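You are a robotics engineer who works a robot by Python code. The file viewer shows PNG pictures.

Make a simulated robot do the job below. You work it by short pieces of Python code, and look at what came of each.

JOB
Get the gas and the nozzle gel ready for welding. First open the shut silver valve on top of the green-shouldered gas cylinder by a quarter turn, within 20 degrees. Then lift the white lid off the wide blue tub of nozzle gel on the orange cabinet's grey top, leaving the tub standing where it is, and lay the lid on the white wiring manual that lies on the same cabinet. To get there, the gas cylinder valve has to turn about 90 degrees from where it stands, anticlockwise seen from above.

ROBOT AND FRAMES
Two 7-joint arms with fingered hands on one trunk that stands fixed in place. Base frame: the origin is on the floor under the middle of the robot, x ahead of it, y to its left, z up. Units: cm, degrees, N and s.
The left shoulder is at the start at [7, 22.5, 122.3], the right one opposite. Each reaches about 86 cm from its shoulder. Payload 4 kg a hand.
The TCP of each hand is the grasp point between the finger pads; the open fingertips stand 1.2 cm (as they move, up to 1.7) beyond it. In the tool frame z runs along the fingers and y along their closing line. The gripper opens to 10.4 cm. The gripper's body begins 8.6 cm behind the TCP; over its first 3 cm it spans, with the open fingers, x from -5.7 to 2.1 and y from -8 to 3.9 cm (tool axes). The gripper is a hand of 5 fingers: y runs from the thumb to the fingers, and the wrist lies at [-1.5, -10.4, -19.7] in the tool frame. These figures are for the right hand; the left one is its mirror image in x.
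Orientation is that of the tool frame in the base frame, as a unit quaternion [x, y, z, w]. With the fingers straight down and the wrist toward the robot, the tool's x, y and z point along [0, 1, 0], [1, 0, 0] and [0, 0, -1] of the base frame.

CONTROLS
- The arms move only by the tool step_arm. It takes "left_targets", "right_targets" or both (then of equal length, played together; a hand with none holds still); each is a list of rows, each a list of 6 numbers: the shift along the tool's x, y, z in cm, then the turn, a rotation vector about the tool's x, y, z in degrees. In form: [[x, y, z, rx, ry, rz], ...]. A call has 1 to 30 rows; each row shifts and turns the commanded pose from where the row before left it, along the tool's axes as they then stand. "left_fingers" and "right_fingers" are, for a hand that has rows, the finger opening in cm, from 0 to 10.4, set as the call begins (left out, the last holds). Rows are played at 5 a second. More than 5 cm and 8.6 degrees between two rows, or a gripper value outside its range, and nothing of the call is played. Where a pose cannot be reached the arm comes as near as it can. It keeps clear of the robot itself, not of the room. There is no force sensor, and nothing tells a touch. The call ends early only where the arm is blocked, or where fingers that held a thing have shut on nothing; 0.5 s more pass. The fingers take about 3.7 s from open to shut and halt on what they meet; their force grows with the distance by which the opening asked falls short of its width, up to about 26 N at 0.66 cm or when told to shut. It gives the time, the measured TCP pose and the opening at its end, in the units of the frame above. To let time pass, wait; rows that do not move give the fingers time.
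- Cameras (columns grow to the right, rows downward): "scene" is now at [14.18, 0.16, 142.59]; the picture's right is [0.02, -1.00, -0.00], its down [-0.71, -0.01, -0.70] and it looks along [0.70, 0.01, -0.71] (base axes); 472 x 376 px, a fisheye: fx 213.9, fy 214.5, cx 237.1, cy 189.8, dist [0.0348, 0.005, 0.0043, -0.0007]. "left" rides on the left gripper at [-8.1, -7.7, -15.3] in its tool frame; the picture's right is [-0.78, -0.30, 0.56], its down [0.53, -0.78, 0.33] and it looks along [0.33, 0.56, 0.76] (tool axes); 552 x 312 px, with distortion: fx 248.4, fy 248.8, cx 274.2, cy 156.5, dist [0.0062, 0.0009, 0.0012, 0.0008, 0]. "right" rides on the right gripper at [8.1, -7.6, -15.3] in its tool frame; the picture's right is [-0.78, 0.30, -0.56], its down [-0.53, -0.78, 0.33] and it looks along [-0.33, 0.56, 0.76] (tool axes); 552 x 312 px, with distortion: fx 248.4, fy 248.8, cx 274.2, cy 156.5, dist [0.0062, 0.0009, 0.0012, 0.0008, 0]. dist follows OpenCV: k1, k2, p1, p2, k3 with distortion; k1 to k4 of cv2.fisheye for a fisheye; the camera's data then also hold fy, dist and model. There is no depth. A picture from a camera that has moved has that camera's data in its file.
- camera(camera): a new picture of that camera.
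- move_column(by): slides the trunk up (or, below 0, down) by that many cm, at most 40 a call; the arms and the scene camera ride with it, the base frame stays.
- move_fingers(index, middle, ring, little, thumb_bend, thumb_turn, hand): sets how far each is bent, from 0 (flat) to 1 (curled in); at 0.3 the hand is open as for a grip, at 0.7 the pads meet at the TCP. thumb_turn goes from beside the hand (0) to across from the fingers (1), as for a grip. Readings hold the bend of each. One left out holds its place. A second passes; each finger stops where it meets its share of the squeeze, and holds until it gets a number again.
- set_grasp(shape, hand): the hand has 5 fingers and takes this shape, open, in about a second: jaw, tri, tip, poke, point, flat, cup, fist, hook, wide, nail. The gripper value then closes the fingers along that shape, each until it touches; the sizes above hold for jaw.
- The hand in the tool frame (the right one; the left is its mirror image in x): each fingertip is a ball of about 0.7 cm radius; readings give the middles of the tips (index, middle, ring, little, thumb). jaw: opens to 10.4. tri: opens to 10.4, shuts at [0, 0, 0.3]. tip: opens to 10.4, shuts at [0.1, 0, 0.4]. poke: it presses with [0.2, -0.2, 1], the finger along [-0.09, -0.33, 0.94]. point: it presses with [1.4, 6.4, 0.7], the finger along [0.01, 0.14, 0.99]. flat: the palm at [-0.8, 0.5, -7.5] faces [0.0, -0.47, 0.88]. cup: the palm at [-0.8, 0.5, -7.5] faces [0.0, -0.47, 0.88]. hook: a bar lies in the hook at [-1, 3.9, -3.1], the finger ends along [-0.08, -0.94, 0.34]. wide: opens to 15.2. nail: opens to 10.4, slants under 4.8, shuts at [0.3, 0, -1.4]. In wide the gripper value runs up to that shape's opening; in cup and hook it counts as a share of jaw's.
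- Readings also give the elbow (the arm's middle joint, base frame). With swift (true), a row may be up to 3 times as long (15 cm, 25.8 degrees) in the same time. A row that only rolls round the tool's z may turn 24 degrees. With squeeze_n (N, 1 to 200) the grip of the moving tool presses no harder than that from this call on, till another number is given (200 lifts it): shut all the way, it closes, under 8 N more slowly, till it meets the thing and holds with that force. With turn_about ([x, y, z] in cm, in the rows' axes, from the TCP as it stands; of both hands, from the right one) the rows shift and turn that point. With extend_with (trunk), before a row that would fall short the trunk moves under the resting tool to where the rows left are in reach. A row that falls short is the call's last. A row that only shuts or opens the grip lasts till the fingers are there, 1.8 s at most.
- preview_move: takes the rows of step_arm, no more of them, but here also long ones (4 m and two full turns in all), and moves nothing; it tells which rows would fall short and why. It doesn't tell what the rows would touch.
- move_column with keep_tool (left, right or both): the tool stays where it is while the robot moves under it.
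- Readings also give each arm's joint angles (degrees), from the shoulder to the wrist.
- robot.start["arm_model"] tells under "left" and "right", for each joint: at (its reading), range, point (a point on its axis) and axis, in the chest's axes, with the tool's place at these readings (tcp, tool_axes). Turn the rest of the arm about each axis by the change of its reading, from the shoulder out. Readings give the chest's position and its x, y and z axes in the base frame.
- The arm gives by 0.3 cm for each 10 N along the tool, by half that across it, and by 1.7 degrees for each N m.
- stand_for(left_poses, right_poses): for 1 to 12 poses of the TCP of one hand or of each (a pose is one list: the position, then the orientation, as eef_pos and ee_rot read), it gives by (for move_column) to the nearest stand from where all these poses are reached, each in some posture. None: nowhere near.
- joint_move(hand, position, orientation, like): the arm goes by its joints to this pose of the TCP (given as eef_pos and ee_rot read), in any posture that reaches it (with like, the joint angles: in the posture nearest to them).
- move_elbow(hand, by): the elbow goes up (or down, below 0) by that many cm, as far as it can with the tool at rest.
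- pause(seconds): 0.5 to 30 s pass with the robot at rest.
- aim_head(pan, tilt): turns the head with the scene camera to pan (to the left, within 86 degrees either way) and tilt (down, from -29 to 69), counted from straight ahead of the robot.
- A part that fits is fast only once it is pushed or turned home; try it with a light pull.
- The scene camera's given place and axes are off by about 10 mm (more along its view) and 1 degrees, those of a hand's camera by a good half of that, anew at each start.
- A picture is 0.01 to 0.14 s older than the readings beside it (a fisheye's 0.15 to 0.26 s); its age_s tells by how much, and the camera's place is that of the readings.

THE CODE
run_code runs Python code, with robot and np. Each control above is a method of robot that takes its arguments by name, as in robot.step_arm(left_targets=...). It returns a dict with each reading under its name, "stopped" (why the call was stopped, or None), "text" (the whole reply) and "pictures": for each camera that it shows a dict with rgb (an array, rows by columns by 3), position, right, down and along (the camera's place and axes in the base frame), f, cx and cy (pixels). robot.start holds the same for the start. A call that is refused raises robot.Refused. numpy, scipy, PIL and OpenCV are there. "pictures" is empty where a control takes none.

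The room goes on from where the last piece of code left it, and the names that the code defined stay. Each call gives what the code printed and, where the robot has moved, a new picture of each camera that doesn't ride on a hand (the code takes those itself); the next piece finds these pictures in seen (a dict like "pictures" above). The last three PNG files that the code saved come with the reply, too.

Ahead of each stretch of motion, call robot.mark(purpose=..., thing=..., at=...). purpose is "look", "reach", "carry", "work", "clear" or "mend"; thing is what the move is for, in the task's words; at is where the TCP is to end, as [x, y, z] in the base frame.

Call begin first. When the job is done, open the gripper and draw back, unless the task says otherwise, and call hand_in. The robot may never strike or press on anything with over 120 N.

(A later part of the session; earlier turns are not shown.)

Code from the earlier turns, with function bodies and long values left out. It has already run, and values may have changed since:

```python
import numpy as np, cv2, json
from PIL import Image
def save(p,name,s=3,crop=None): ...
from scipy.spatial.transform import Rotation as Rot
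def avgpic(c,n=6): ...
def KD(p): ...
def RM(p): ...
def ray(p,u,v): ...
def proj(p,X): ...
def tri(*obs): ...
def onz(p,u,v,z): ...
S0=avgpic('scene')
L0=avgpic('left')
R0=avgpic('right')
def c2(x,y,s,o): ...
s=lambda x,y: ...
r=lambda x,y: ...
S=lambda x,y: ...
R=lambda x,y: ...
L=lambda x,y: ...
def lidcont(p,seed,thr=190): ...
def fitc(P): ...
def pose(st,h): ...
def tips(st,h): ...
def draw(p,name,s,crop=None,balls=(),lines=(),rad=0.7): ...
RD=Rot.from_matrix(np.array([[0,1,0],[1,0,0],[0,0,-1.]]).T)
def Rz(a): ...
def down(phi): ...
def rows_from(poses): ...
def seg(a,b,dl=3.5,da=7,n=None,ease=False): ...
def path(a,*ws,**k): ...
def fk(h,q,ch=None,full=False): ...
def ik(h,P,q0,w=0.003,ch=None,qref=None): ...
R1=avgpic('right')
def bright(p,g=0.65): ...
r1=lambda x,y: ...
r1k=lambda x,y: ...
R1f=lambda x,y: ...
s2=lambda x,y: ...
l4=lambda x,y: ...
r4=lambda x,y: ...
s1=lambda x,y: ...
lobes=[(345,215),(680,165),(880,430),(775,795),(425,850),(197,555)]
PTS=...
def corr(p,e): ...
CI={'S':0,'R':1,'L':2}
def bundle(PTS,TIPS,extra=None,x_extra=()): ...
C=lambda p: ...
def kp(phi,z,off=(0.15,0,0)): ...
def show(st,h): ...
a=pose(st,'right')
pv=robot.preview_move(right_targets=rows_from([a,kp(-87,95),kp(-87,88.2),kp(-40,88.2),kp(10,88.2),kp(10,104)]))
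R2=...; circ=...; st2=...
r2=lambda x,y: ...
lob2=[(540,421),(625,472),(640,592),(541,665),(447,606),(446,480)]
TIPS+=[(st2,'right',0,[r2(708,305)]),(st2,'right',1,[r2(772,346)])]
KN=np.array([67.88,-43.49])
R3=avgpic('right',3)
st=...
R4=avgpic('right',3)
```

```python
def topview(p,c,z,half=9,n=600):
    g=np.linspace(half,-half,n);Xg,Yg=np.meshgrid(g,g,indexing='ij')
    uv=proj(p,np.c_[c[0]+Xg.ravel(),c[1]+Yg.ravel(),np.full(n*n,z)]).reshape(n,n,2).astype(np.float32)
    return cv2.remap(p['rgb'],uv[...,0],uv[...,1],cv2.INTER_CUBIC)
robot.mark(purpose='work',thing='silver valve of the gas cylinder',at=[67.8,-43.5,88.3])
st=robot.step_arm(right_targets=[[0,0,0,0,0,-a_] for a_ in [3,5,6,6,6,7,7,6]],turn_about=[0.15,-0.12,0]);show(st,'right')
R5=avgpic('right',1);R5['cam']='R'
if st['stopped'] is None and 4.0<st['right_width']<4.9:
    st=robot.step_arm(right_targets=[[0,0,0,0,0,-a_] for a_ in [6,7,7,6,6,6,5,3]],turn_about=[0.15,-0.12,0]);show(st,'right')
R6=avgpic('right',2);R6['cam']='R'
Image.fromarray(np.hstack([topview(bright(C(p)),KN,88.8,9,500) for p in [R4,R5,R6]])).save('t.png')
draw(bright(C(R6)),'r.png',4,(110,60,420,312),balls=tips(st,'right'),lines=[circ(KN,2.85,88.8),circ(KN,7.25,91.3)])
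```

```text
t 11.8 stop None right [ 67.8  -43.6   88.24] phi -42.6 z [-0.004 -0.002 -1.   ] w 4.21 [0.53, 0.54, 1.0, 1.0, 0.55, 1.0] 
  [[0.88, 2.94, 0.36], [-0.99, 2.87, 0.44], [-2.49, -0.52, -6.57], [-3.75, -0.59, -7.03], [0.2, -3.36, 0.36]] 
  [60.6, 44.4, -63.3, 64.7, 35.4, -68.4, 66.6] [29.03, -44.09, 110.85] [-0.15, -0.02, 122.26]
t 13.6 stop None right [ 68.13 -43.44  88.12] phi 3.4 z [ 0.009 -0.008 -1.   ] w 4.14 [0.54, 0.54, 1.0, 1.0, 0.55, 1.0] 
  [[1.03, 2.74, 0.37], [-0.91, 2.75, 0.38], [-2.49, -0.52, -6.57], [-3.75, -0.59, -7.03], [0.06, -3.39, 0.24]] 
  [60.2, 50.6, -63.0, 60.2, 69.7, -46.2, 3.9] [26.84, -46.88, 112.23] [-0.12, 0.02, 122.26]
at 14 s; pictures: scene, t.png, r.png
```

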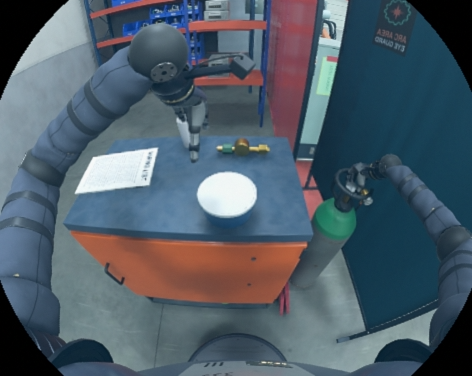

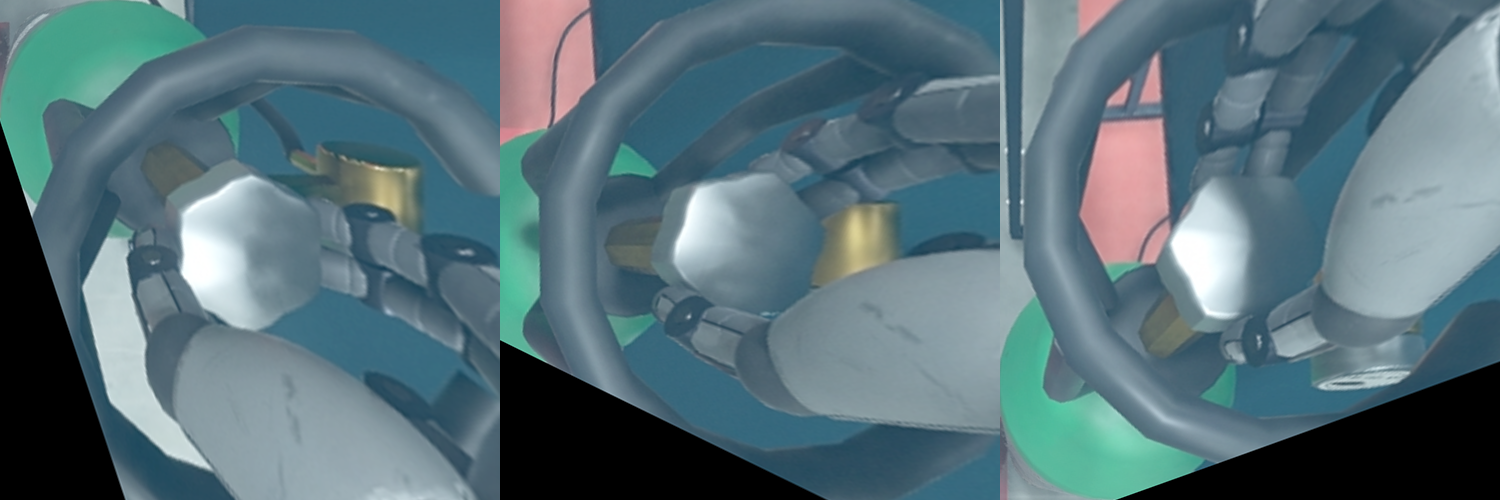

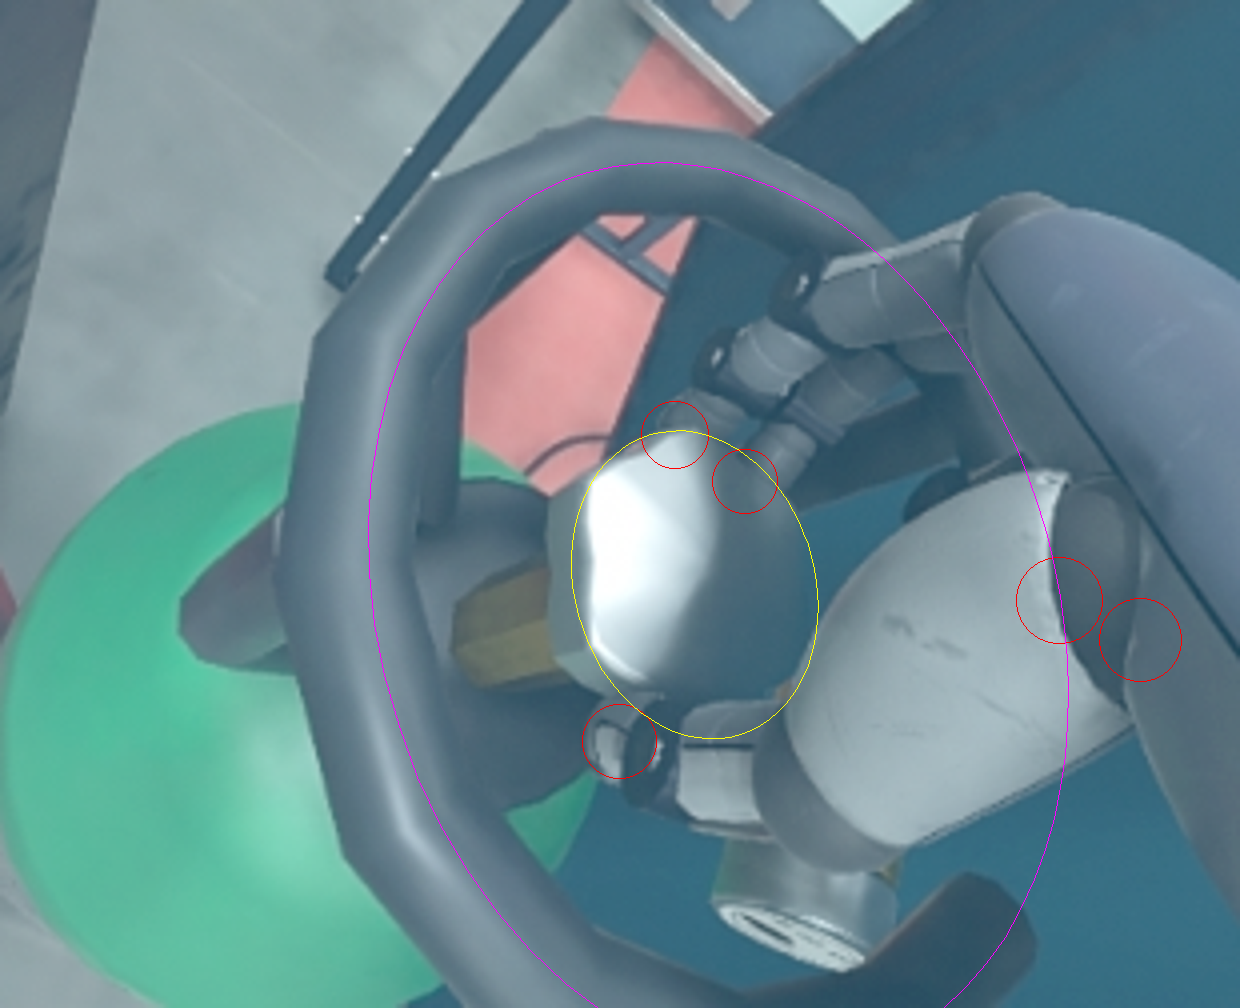

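```python
robot.mark(purpose='clear',thing='silver valve of the gas cylinder',at=[68,-43.4,103])
st=robot.step_arm(right_targets=[[0]*6],right_fingers=6.5);show(st,'right')
if st['right_width']>6:
    a=pose(st,'right')
    st=robot.step_arm(right_targets=rows_from(path(a,(np.array([68,-43.45,103]),down(3.4)),dl=2.5,ease=True)));show(st,'right')
R7=avgpic('right',4);R7['cam']='R';S7=avgpic('scene');S7['cam']='S'
Image.fromarray(np.hstack([topview(bright(C(p)),KN,88.8,6,600) for p in [R1,R7]])).save('t.png')
save(R7,'r.png',2.5)
```

```text
t 15.1 stop None right [ 67.97 -43.63  88.22] phi 3.4 z [ 0.006 -0.008 -1.   ] w 6.52 [0.45, 0.46, 0.97, 0.97, 0.45, 0.99] 
  [[0.88, 3.96, 0.38], [-0.92, 3.94, 0.34], [-2.52, -0.63, -5.83], [-3.57, -0.76, -6.2], [-0.04, -4.11, 0.3]] 
  [60.2, 50.6, -63.0, 60.0, 69.9, -46.3, 3.4] [26.84, -46.88, 112.23] [-0.11, -0.02, 122.26]
t 17.1 stop None right [ 68.33 -43.49 103.05] phi 4.0 z [-0.001  0.001 -1.   ] w 6.59 [0.45, 0.45, 0.95, 0.96, 0.45, 0.99] 
  [[0.88, 3.96, 0.38], [-0.82, 3.97, 0.45], [-2.52, -0.69, -5.5], [-3.57, -0.76, -6.2], [-0.04, -4.11, 0.3]] 
  [72.8, 53.3, -58.4, 65.7, 70.8, -64.6, 4.1] [27.54, -47.83, 117.08] [-0.1, -0.0, 122.26]
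at 17 s; pictures: scene, t.png, r.png
```

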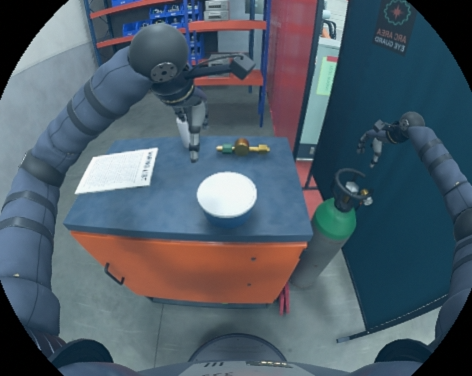

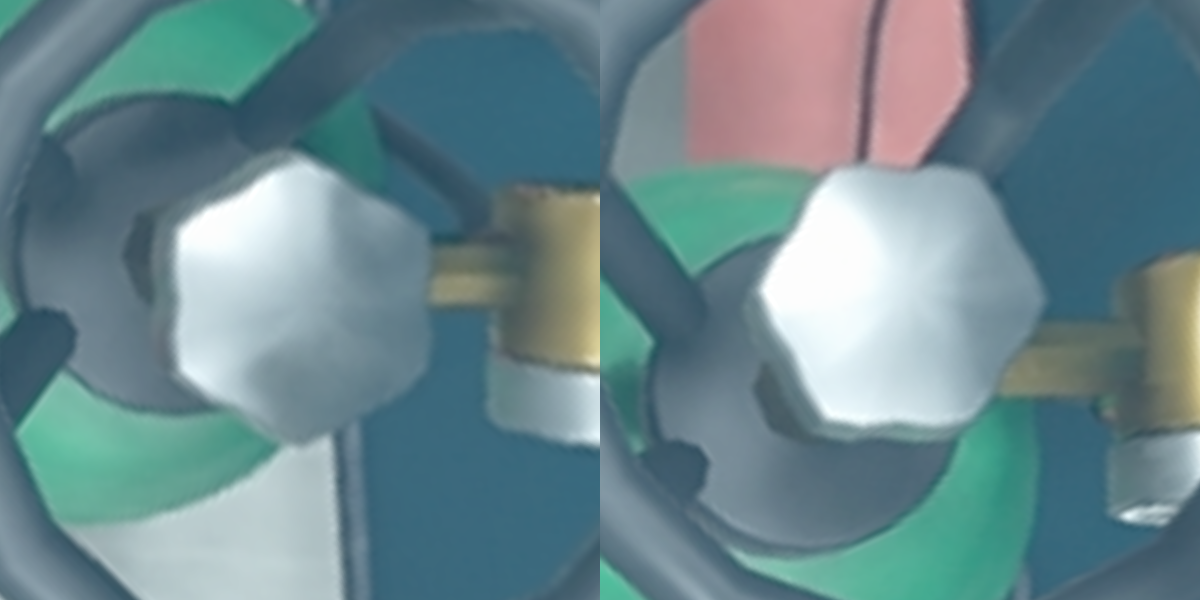

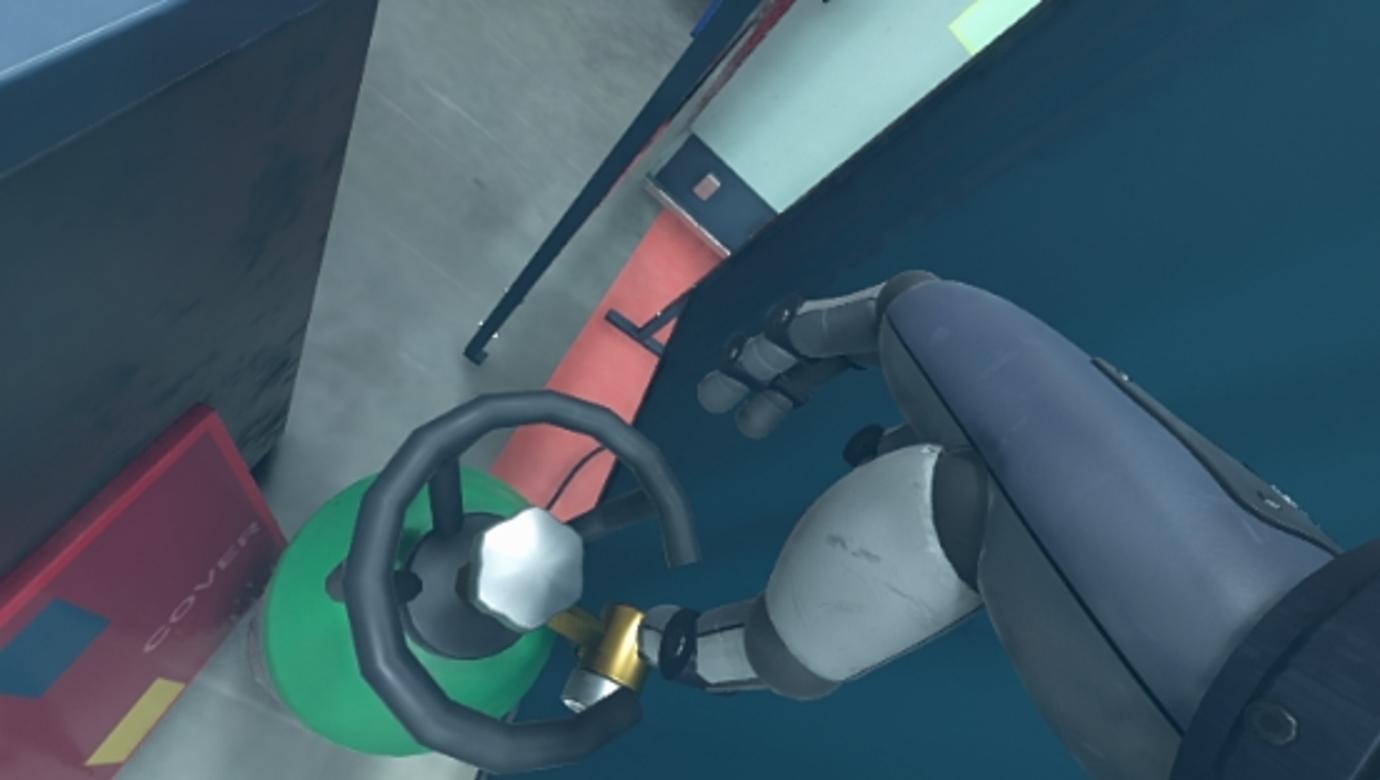

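```python
from scipy.ndimage import map_coordinates
L1=avgpic('left');L1['cam']='L'
def edgepts(p,c0,angs,rmin,rmax,ch=0):
    out=[];g=p['rgb'][:,:,ch].astype(float);H,W=g.shape
    for a_ in angs:
        rr=np.arange(rmin,rmax,0.1);u=c0[0]+rr*np.cos(np.radians(a_));v=c0[1]+rr*np.sin(np.radians(a_))
        ok=(u>1)&(v>1)&(u<W-2)&(v<H-2);u=u[ok];v=v[ok]
        if len(u)<60: continue
        pr=map_coordinates(g,[v,u],order=3);d=np.gradient(pr);i=np.argmin(d)
        if d[i]<-2 and 5<i<len(u)-10: out.append((u[i],v[i]))
    return np.array(out)
eS=edgepts(S0,(226.5,194),range(0,360,12),15,36);eL=edgepts(L0,(380,204),range(0,360,12),50,72);eR=edgepts(R0,(20,50),range(-80,110,8),20,72)
r8=lambda x,y:(R0,)+c2(x,y,8,(0,0))
topR=np.array([r8(*q)[1:] for q in [(10,724),(100,733),(200,737),(300,728),(400,706),(500,664),(580,610),(640,540)]])
baseR=np.array([r8(*q)[1:] for q in [(30,862),(100,874),(200,880),(300,875),(400,851),(500,803),(560,755)]])
baseS=np.array([s2(*q)[1:] for q in [(350,710),(400,745),(470,762),(540,748),(600,710)]])
R7f=lambda x,y:(R7,)+c2(x,y,2.5,(0,0))
PTS['knob'].append(R7f(530,568));PTS['endfar'].append(R7f(684,563));PTS['foot'].append(R7f(609,315))
def extra(E,x):
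    cx,cy,r_,zt,t=x;res=[]
    for p,e in [(S0,eS),(L0,eL),(R0,eR)]:
        q=corr(p,E[CI[p['cam']]]);D=np.array([ray(q,u,v)[1] for u,v in e]);o=q['position']
        d=[np.linalg.norm((o+D*((z-o[2])/D[:,2:3]))[:,:2]-[cx,cy],axis=1) for z in (zt,zt-t)]
        res.append((np.minimum(*d)-r_)/0.2)
    q=corr(R0,E[1]);res.append((np.array([np.linalg.norm(onz(q,u,v,zt)[:2]-[cx,cy]) for u,v in topR])-r_)/0.15)
    return np.concatenate(res)
E,XX,LID=bundle(PTS,TIPS,extra,[52,4,7.8,102,0.6])
for zt in [94.5,95,95.5,96]:
    print(zt,[np.round([np.linalg.norm(onz(C(p),u,v,zt)[:2]-LID[:2]) for u,v in b],2) for p,b in [(R0,baseR),(S0,baseS)]])
# side silhouettes of the tub
for p,u,v in [r8(624,612),r8(612,680),s2(305,632),s2(330,685),s2(648,610),s2(628,675)]:
    o,d=ray(C(p),u,v);t=((LID[:2]-o[:2])@d[:2])/(d[:2]@d[:2]);X=o+t*d;print('side',np.linalg.norm(X[:2]-LID[:2]).round(2),X[2].round(1))
l6=lambda x,y:(L0,)+c2(x,y,6,(300,125))
print('inner ring',fitc(np.array([onz(C(L0),*l6(*q)[1:],LID[3]) for q in [(460,122),(680,185),(820,360),(845,480),(770,700),(600,815),(470,828),(300,778),(280,168)]])))
```

```text
[[-0.69  0.35 -0.11 -1.06  0.43 -0.09]
 [-0.4  -0.16 -0.45 -0.33 -0.35 -0.44]
 [ 0.44  0.12 -0.42 -0.08  0.99 -0.31]] 
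 [[0.26 0.32 0.32 0.24 0.24 0.19]
 [0.22 0.14 0.3  0.14 0.17 0.17]
 [0.3  0.2  0.33 0.37 0.52 0.35]] [0.26 0.2 ] [0.36 0.37] rms 0.55 2.2
extra [ 51.78   3.97   7.73 101.91   0.8 ] [0.2  0.15 0.07 0.44 0.13]
knob [ 67.84 -43.51  88.64] [0.06 0.07 0.42]
endfar [ 71.25 -49.7   91.43] [0.07 0.12 0.41]
endnear [ 64.46 -50.06  90.91] [0.12 0.16 0.43]
foot [156.01 -54.67  -5.57] [4.23 1.01 6.05]
foot2 [ 19.28 -62.43   1.74] [0.59 0.55 1.53]
cfr [ 90.05 -19.21  94.43] [1.39 0.23 1.19]
cnr [ 43.11 -19.21  94.9 ] [0.21 0.13 0.63]
rtip [77.64 -9.97 97.27] [0.66 0.17 0.69]
rnut [77.34 -7.66 97.81] [0.66 0.16 0.68]
rtip2 [78.84  9.2  96.33] [1.56 0.45 1.42]
gnut [78.38  5.43 96.67] [1.46 0.31 1.34]
lobe0 [ 70.63 -43.37  88.83] [0.16 0.27 0.78]
lobe1 [ 69.3  -45.87  88.96] [0.14 0.26 0.64]
lobe2 [ 66.46 -46.17  88.61] [0.22 0.29 0.67]
lobe3 [ 64.81 -43.62  88.71] [0.26 0.24 0.67]
lobe4 [ 66.4  -41.03  88.52] [0.27 0.23 0.77]
lobe5 [ 69.3  -40.88  89.12] [0.16 0.18 0.69]
94.5 [array([6.52, 6.49, 6.44, 6.45, 6.4 , 6.38, 6.46]), array([6.31, 6.4 , 6.57, 6.52, 6.54])]
95 [array([6.74, 6.73, 6.7 , 6.71, 6.65, 6.6 , 6.62]), array([6.5 , 6.68, 6.9 , 6.82, 6.75])]
95.5 [array([6.96, 6.97, 6.96, 6.98, 6.91, 6.82, 6.79]), array([6.7 , 6.97, 7.23, 7.13, 6.97])]
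96 [array([7.19, 7.22, 7.22, 7.24, 7.17, 7.04, 6.97]), array([6.91, 7.27, 7.56, 7.44, 7.2 ])]
side 6.85 95.1
side 6.53 92.2
side 6.76 96.1
side 6.14 92.3
side 7.03 96.6
side 6.45 92.1
inner ring (array([51.78,  3.98]), np.float64(7.13), np.float64(0.037))
at 17 s; pictures: none, as the robot has not moved
```

```python
robot.mark(purpose='reach',thing='white lid of the nozzle gel tub',at=[51.8,4.0,100])
st=robot.move_fingers(index=0.05,middle=0.05,ring=0.05,little=0.05,thumb_bend=0.0,thumb_turn=1.0,hand='left');show(st,'left')
L2=avgpic('left',3);L2['cam']='L';stL2=st
draw(C(L2),'l.png',2.5,balls=tips(st,'left'),lines=[circ(LID[:2],LID[2],LID[3])])
```

```text
t 18.4 stop None left [ 50.67   9.17 118.21] phi 0.0 z [ 0.  0. -1.] w 14.37 [0.13, 0.08, 0.04, 0.22, 0.01, 0.94] 
  [[-0.88, 8.03, -0.88], [0.97, 9.48, -0.95], [3.24, 9.23, -1.85], [4.81, 6.15, -2.24], [-0.2, -7.8, -0.66]] 
  [89.4, 30.3, -59.0, 113.2, 62.9, -109.9, 69.2] [36.27, 37.93, 123.3] [0.01, -0.04, 122.34]
at 18 s; pictures: scene, l.png
```

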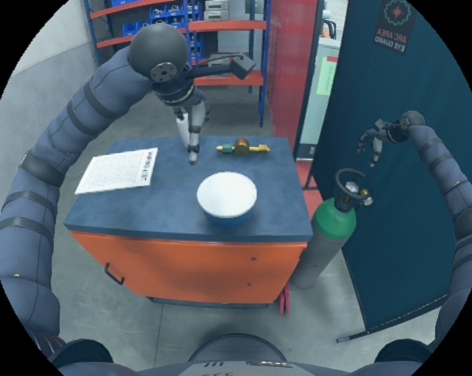

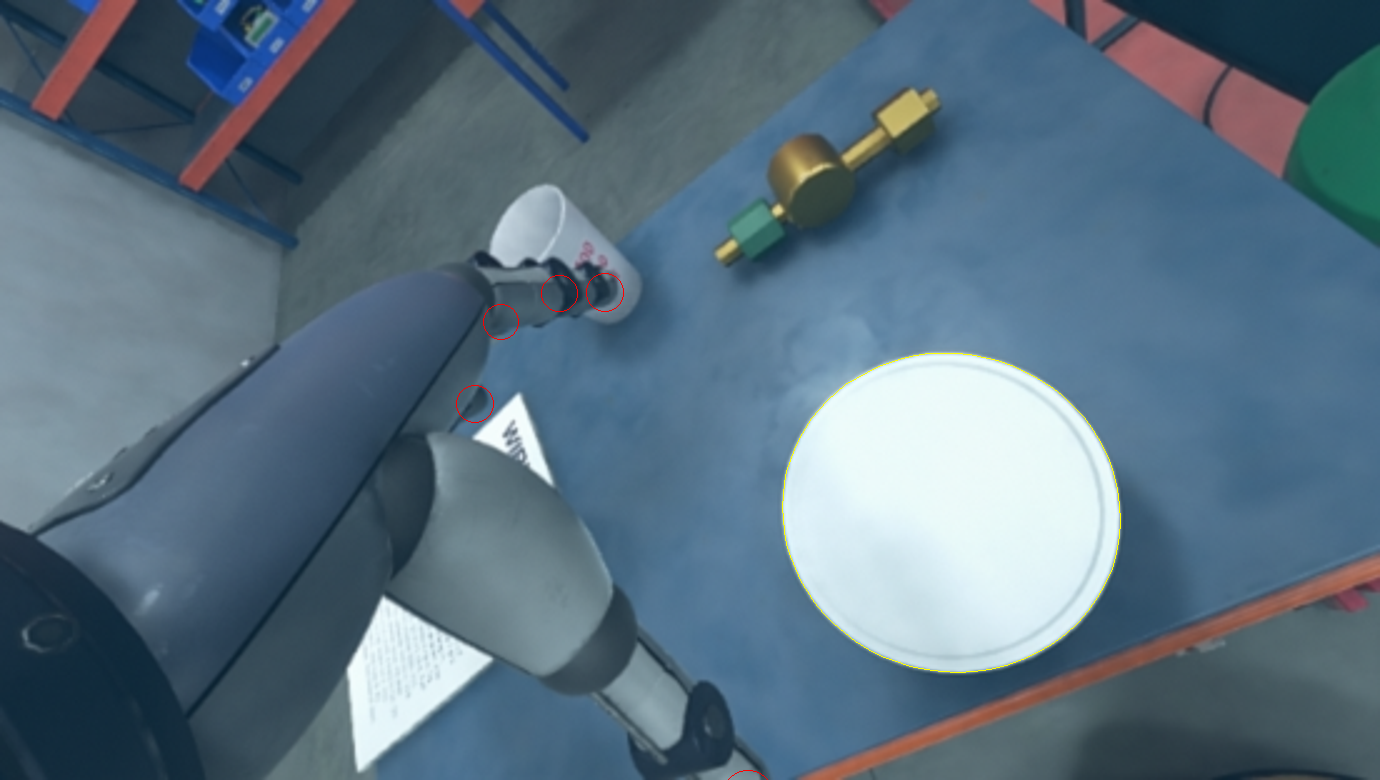

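```python
o=robot.camera(camera='left');print(o['text'])
save(seen['scene'],'s.png',8,(150,70,270,190))
```

```text
taken
at 18 s; pictures: s.png
```

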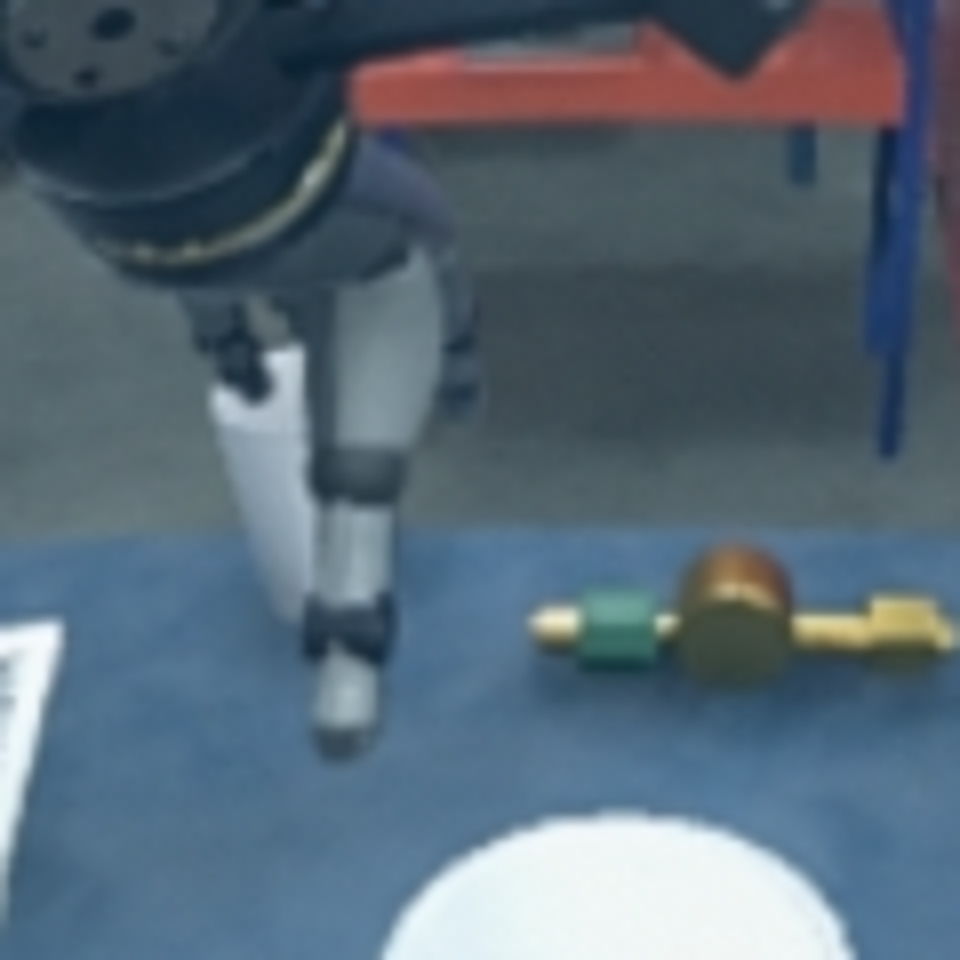

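```python
a=pose(st,'left')
print(robot.preview_move(left_targets=[[0]*6])['text']);print(tips(st,'left').round(1))
man=np.array([onz(C(S0),*q[1:],95.4) for q in [S(226,581),S(449,558),S(472,444),S(279,473)]]);print(man.round(1),man.mean(0))
L2f=lambda x,y:(L2,)+c2(x,y,2.5,(0,0))
for q,w in [(L2f(520,393),S(472,444)),(L2f(358,772),S(449,558))]: print(tri((C(q[0]),)+q[1:],(C(w[0]),)+w[1:]),onz(C(q[0]),*q[1:],95.4))
print('cup',onz(C(L2),*L2f(612,292)[1:],95))
print(robot.preview_move(left_targets=rows_from([a,(np.array([51,4,100.]),down(0)),(np.array([51,4,107.]),down(0)),(np.array([69,46,105.]),down(20)),(np.array([69,46,94.5]),down(20))]))['text'])
```

```text
every row is in reach
left fingertips at the last pose, as now bent (base frame): [[58.8, 8.4, 119.2], [60.2, 10.3, 119.3], [60.0, 12.5, 120.1], [56.9, 14.1, 120.5], [42.9, 9.1, 119.0]]
[[ 58.7   8.3 119.1]
 [ 60.2  10.1 119.2]
 [ 59.9  12.4 120.1]
 [ 56.8  14.  120.4]
 [ 42.9   9.  118.9]]
[[55.7 59.2 95.4]
 [59.9 29.8 95.4]
 [81.  33.5 95.4]
 [76.2 62.7 95.4]] [68.19358166 46.30896055 95.4       ]
(array([81.8 , 33.84, 94.77]), [np.float64(0.1), np.float64(0.1)]) [81.06237743 33.17098588 95.4       ]
(array([ 45.1 ,  20.66, 116.21]), [np.float64(4.38), np.float64(4.38)]) [55.71000381 59.3273766  95.4       ]
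cup [84.76911293 20.221168   95.        ]
every row is in reach
left fingertips at the last pose, as now bent (base frame): [[76.9, 48.0, 95.5], [77.6, 50.3, 95.6], [76.7, 52.3, 96.4], [73.2, 52.8, 96.8], [61.8, 43.3, 95.3]]
at 18 s; pictures: scene
```

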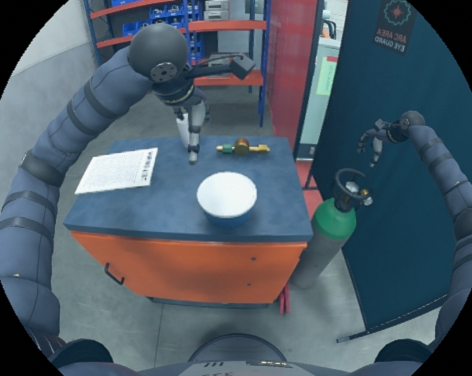

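```python
st=robot.move_fingers(index=0.0,middle=0.0,ring=0.0,little=0.0,hand='left');show(st,'left');print(st['text'])
```

```text
t 19.7 stop None left [ 50.67   9.17 118.21] phi 0.0 z [ 0.  0. -1.] w 15.27 [0.05, 0.0, 0.0, 0.04, 0.01, 0.94] 
  [[-1.07, 8.9, -1.6], [1.08, 10.59, -1.9], [3.27, 9.8, -2.39], [5.25, 7.35, -3.2], [-0.2, -7.8, -0.66]] 
  [89.4, 30.3, -59.0, 113.2, 62.9, -109.8, 69.2] [36.27, 37.93, 123.3] [0.01, -0.04, 122.34]
time_s: 19.7
left_eef_pos: [50.67, 9.17, 118.21]
left_ee_rot: [0.707, 0.707, 0.0, 0.0]
left_width: 15.27
left_shape: fingers
left_bend: [0.05, 0.0, 0.0, 0.04, 0.01, 0.94]
left_fingertips: [[-1.07, 8.9, -1.6], [1.08, 10.59, -1.9], [3.27, 9.8, -2.39], [5.25, 7.35, -3.2], [-0.2, -7.8, -0.66]]
left_joint angles: [89.4, 30.3, -59.0, 113.2, 62.9, -109.8, 69.2]
left_elbow: [36.27, 37.93, 123.3]
right_eef_pos: [68.19, -43.59, 102.84]
right_ee_rot: [0.682, 0.732, 0.0, -0.001]
right_width: 6.59
right_shape: tri
right_bend: [0.45, 0.45, 0.95, 0.96, 0.45, 0.99]
right_fingertips: [[0.88, 3.96, 0.38], [-0.82, 3.97, 0.45], [-2.52, -0.69, -5.5], [-3.57, -0.76, -6.2], [-0.04, -4.11, 0.3]]
right_joint angles: [72.8, 53.3, -58.4, 65.6, 70.8, -64.6, 4.1]
right_elbow: [27.32, -47.86, 116.98]
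trunk travel left (down, up): [-71.8, 22.2]
chest position: [0.01, -0.04, 122.34]
chest axes: [[1.0, 0.0, -0.0002], [0.0, 1.0, 0.0001], [0.0002, -0.0001, 1.0]]
head pan, tilt: [1.1, 45.4]
at 20 s; pictures: scene
```

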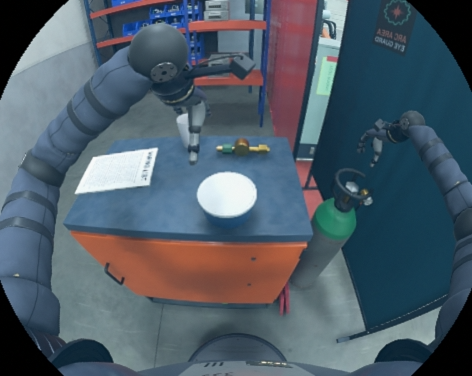

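```python
L3=avgpic('left',4);L3['cam']='L';stL3=st
def toolview(p,st,h,x,n=700):
    p0,R_=pose(st,h);ys=np.linspace(-12,12,n);zs=np.linspace(-12,3,int(n*15/24));Z,Y=np.meshgrid(zs,ys,indexing='ij')
    uv=proj(p,p0+R_.apply(np.c_[np.full(Y.size,x),Y.ravel(),Z.ravel()])).reshape(*Y.shape,2).astype(np.float32)
    im=cv2.remap(p['rgb'],uv[...,0],uv[...,1],cv2.INTER_CUBIC)
    for t in st[h+'_fingertips']: cv2.circle(im,(int((t[1]+12)/24*n),int((t[2]+12)/24*n)),int(.7/24*n),(255,0,0))
    return im
Image.fromarray(np.vstack([np.hstack([toolview(bright(C(L0)),robot.start,'left',-0.7),toolview(bright(C(L3)),st,'left',-0.9)]),np.hstack([toolview(bright(C(R2)),st2,'right',0.7),toolview(bright(C(L2)),stL2,'left',-0.9)])])).save('t.png')
draw(bright(C(L3)),'l.png',5,(130,80,360,312),balls=tips(st,'left'))
save(bright(S0),'s.png',10,(380,75,472,180))
```

```text
at 20 s; pictures: t.png, l.png, s.png
```

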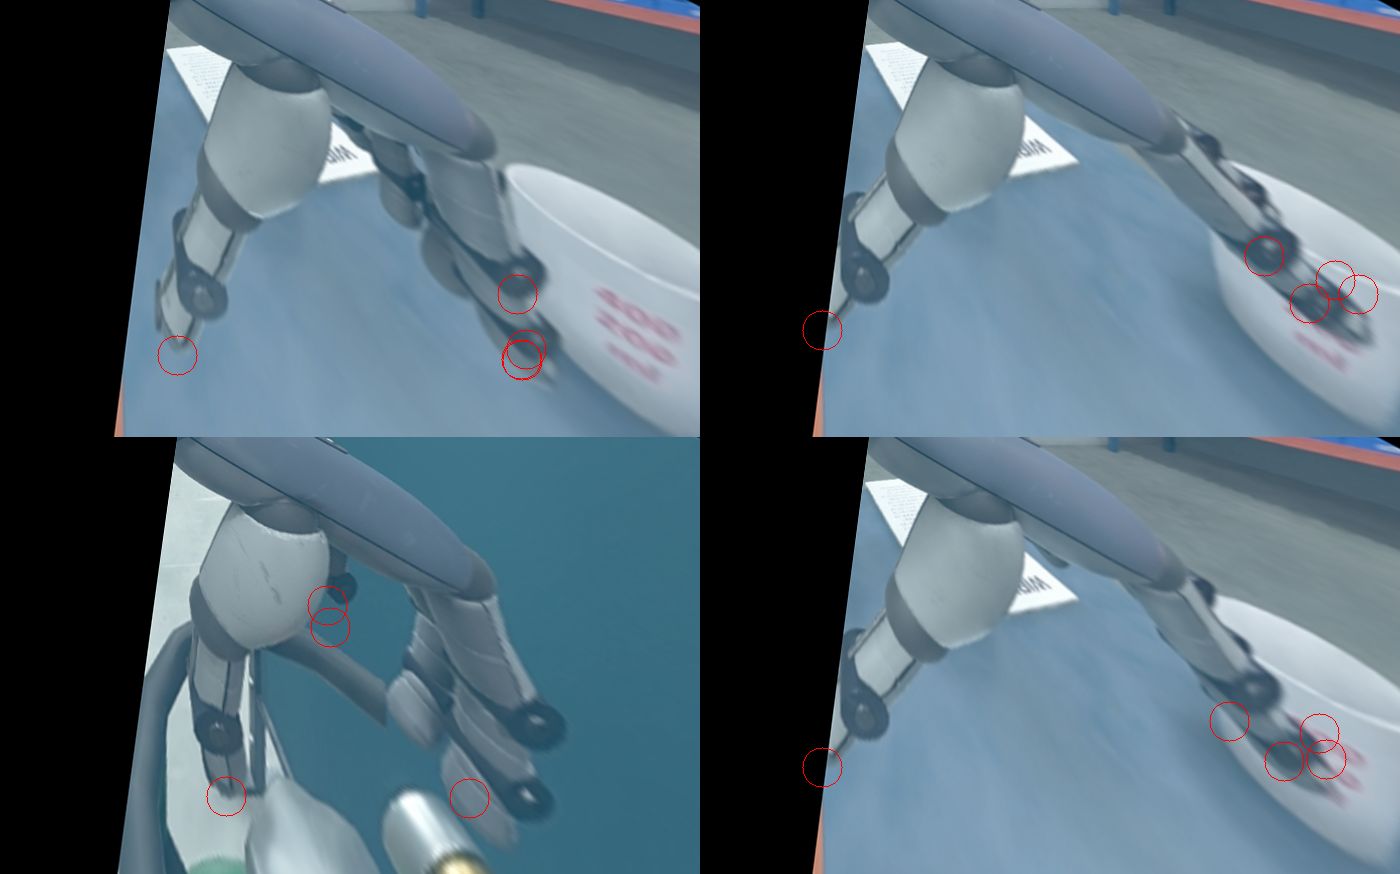

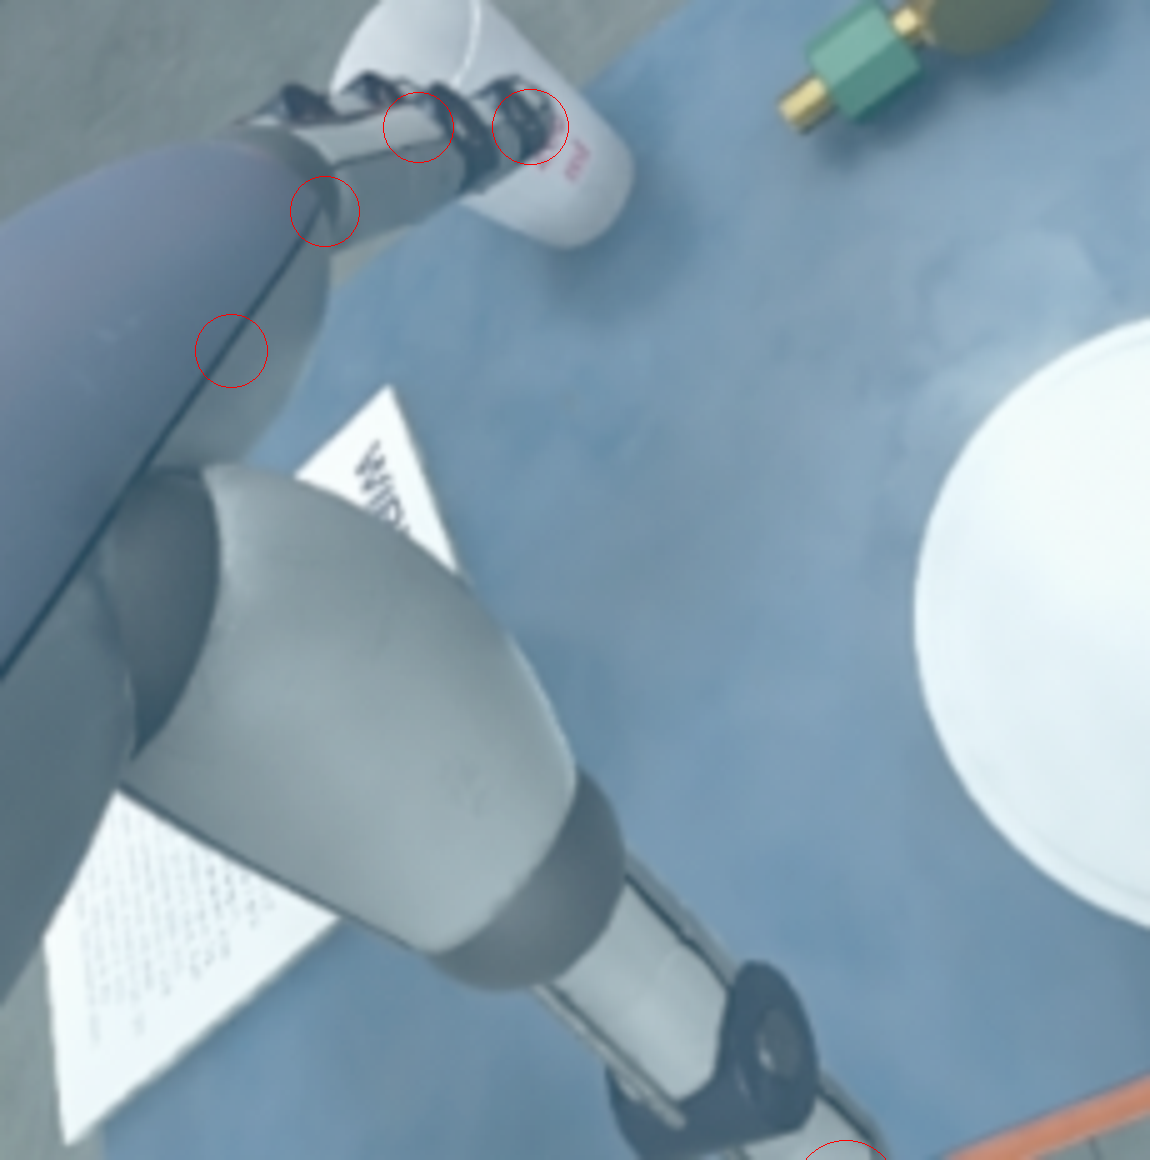

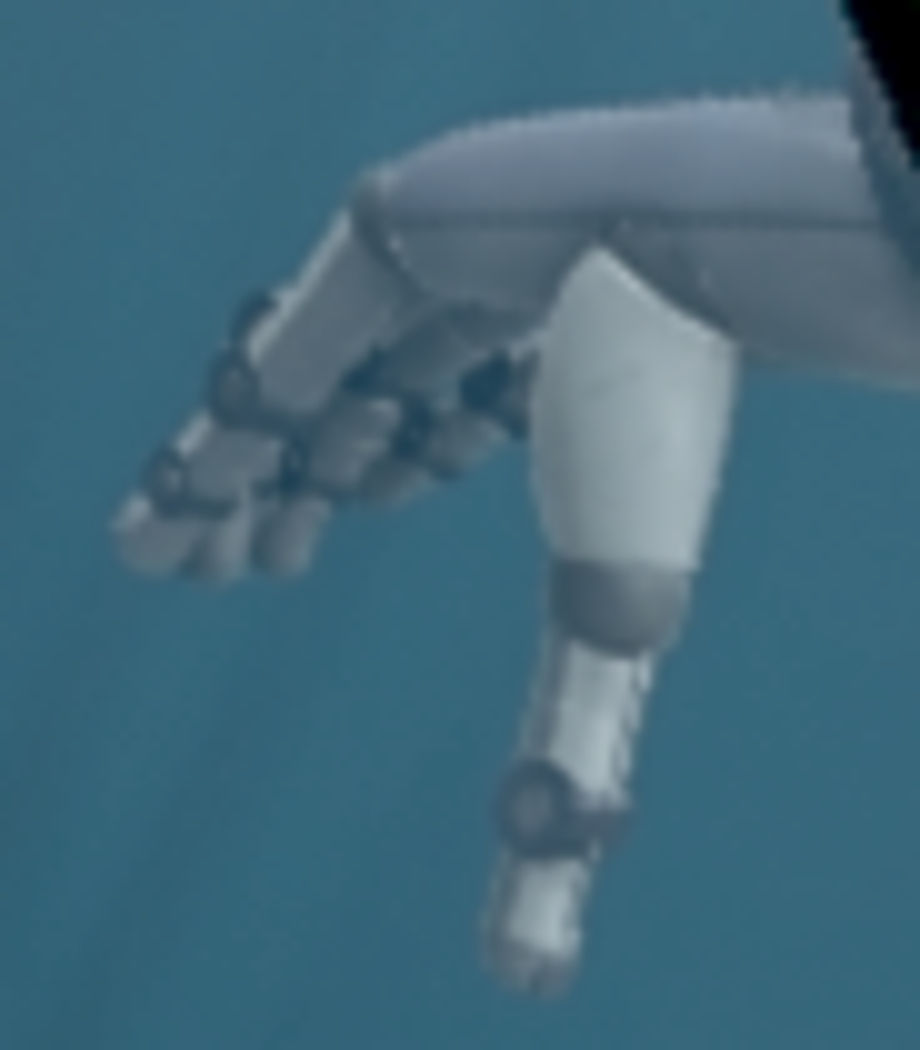

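```python
LC=LID[:2].copy()
def ori(al,p): return Rz(al)*Rot.from_euler('y',p-90,degrees=True)*RD
def hd(al): return np.array([np.cos(np.radians(al)),np.sin(np.radians(al)),0])
print(ori(0,25).as_matrix().round(2))
a=pose(st,'left')
for al,p in [(-60,25),(-60,15),(-45,15),(-75,25)]:
    ws=[(np.r_[LC,102]-13.5*hd(al),ori(al,p)),(np.r_[LC,101.5]-7*hd(al),ori(al,p)),(np.r_[LC,112]-7*hd(al),ori(al,p)),(np.array([61,47,110.]),ori(-10,35)),(np.array([60,47,97.]),ori(-10,50))]
    print(al,p,robot.preview_move(left_targets=rows_from([a]+ws))['text'].split('\n')[0])
    q=np.array(st['left_joint angles']);cur=a
    for w in ws:
        for P in seg(cur,w,dl=5,da=10): q,e=ik('left',P,q)
        cur=w;pts=fk('left',q,full=True)[2];print('   ',q.round(0),round(e,2),'elbow',pts[3].round(0),'wrist',pts[5].round(0))
```

```text
[[ 0.    0.42  0.91]
 [ 1.    0.    0.  ]
 [ 0.    0.91 -0.42]]
-60 25 every row is in reach
    [  2.  64. -28. 115.   6.  33.  50.] 0.0 elbow [  9.  52. 107.] wrist [ 35.  36. 101.]
    [ 15.  55. -39. 112.  -1.  25.  54.] 0.0 elbow [ 14.  49. 103.] wrist [ 38.  30. 100.]
    [ 28.  63. -40. 122.   3.  15.  64.] 0.0 elbow [ 16.  51. 109.] wrist [ 38.  30. 111.]
    [-3. 74.  1. 98. 14.  3. 60.] 0.0 elbow [  8.  54. 113.] wrist [ 39.  52. 113.]
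    [  8.  75. -23.  92.  13.   2.  61.] 0.0 elbow [ 10.  54. 114.] wrist [ 40.  52. 105.]
-60 15 every row is in reach
    [ -5.  50. -17. 110.  -6.  42.  57.] 0.0 elbow [  7.  47. 100.] wrist [35. 35. 97.]
    [  6.  42. -26. 106. -11.  36.  58.] 0.0 elbow [11. 44. 98.] wrist [39. 30. 97.]
    [ 14.  51. -25. 119.  -8.  23.  67.] 0.0 elbow [ 14.  47. 102.] wrist [ 39.  30. 107.]
    [-3. 73.  2. 98.  0.  3. 73.] 0.0 elbow [  8.  54. 113.] wrist [ 39.  52. 113.]
    [  7.  75. -22.  92.  -1.   2.  74.] 0.0 elbow [ 10.  54. 113.] wrist [ 40.  52. 105.]
-45 15 left hand would fall short: row 1, 2, 3 (row 1: joint 4 at its end (1 is at the shoulder); short by 11.5 cm and 52.0 degrees; another posture of the arm reaches the last pose; with extend_with the robot looks for a place from which the rows are in reach)
    [-22.  27.  -1. 124. -36.  31.  69.] 0.0 elbow [-2. 38. 94.] wrist [28. 30. 97.]
    [-10.  24. -11. 118. -40.  25.  69.] 0.0 elbow [ 4. 36. 92.] wrist [33. 25. 97.]
    [  1.  41. -18. 132. -37.   4.  81.] 0.0 elbow [ 9. 44. 97.] wrist [ 33.  25. 107.]
    [ -3.  72.   3.  98. -24.   4.  96.] 0.0 elbow [  8.  54. 112.] wrist [ 39.  52. 113.]
    [  6.  74. -20.  92. -25.   3.  97.] 0.0 elbow [ 10.  54. 113.] wrist [ 40.  52. 105.]
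-75 25 every row is in reach
    [ 10.  36.  -5.  96. 135. -66. -83.] 0.0 elbow [13. 42. 96.] wrist [ 44.  39. 101.]
    [ 14.  31. -12.  96. 130. -60. -82.] 0.0 elbow [16. 39. 95.] wrist [ 46.  33. 100.]
    [ 22.  37. -12. 106. 128. -52. -65.] 0.0 elbow [19. 42. 98.] wrist [ 46.  33. 111.]
    [ -2.  67.   6.  98. 115.  -7. -47.] 0.0 elbow [  9.  53. 110.] wrist [ 39.  52. 113.]
    [  2.  70. -12.  92. 112.  -6. -43.] 0.0 elbow [  9.  53. 111.] wrist [ 40.  52. 105.]
at 20 s; pictures: scene
```

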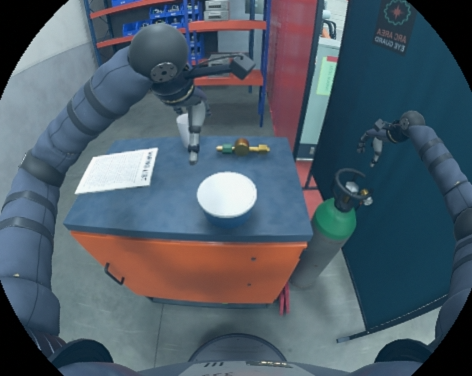

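```python
AL=-60;PIT=20
W=(np.r_[LC,102.3]-13*hd(AL),ori(AL,PIT))
ps=path(pose(st,'left'),W,dl=2.5,da=7.5,ease=True);rows=rows_from(ps);print(len(rows),np.linalg.norm(np.array(rows)[:,3:],axis=1).max())
for P in ps[::2]:
    t=P[0]+P[1].apply([0,-5.9,0.2]);print(np.linalg.norm(t[:2]-LC).round(1),t[2].round(1),end=' | ')
pv=robot.preview_move(left_targets=rows);print(pv['text'])
if 'short' not in pv['text']:
    robot.mark(purpose='reach',thing='white lid of the nozzle gel tub',at=(np.r_[LC,101.5]-7*hd(AL)).round(1).tolist())
    st=robot.set_grasp(shape='tri',hand='left');show(st,'left')
    st=robot.step_arm(left_targets=rows,left_fingers=3.5);show(st,'left');CMD=W
    L4=avgpic('left',5);L4['cam']='L';stL4=st;S4=avgpic('scene');S4['cam']='S'
    draw(C(L4),'l.png',2.5,balls=tips(st,'left'),lines=[circ(LC,LID[2],LID[3]),circ(LC,6.7,95)])
    draw(C(S4),'s.png',3,balls=tips(st,'left'))
```

```text
16 7.172160552000486
8.7 118.0 | 9.6 116.2 | 10.7 113.5 | 11.9 110.3 | 13.0 106.8 | 13.8 103.4 | 14.3 100.4 | 14.7 98.2 | 14.8 96.7 | every row is in reach
left fingertips at the last pose, as now bent (base frame): [[45.1, 13.5, 111.4], [47.2, 14.3, 113.0], [48.7, 16.0, 112.4], [49.6, 18.4, 110.4], [43.5, 18.1, 95.3]]
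t 20.6 stop None left [ 50.66   9.17 118.2 ] phi 0.0 z [ 0.  0. -1.] w 10.32 [0.31, 0.29, 0.92, 0.91, 0.29, 0.97] 
  [[-0.94, 5.77, 0.25], [0.95, 6.05, 0.36], [2.56, -0.59, -5.18], [3.71, -0.67, -5.44], [0.02, -6.01, 0.12]] 
  [89.4, 30.3, -59.0, 113.2, 62.9, -109.9, 69.2] [36.27, 37.93, 123.3] [0.01, -0.04, 122.34]
t 24.3 stop None left [ 45.24  15.27 102.47] phi -59.9 z [ 0.472 -0.812 -0.343] w 3.26 [0.57, 0.57, 0.95, 0.96, 0.58, 1.0] 
  [[-0.79, 2.44, 0.33], [0.97, 2.44, 0.3], [2.49, -0.68, -5.54], [3.61, -0.78, -6.24], [0.05, -2.51, 0.33]] 
  [-5.8, 47.8, -11.5, 112.9, -19.9, 38.1, 70.6] [6.48, 46.66, 99.82] [0.01, -0.04, 122.39]
at 24 s; pictures: scene, l.png, s.png
```

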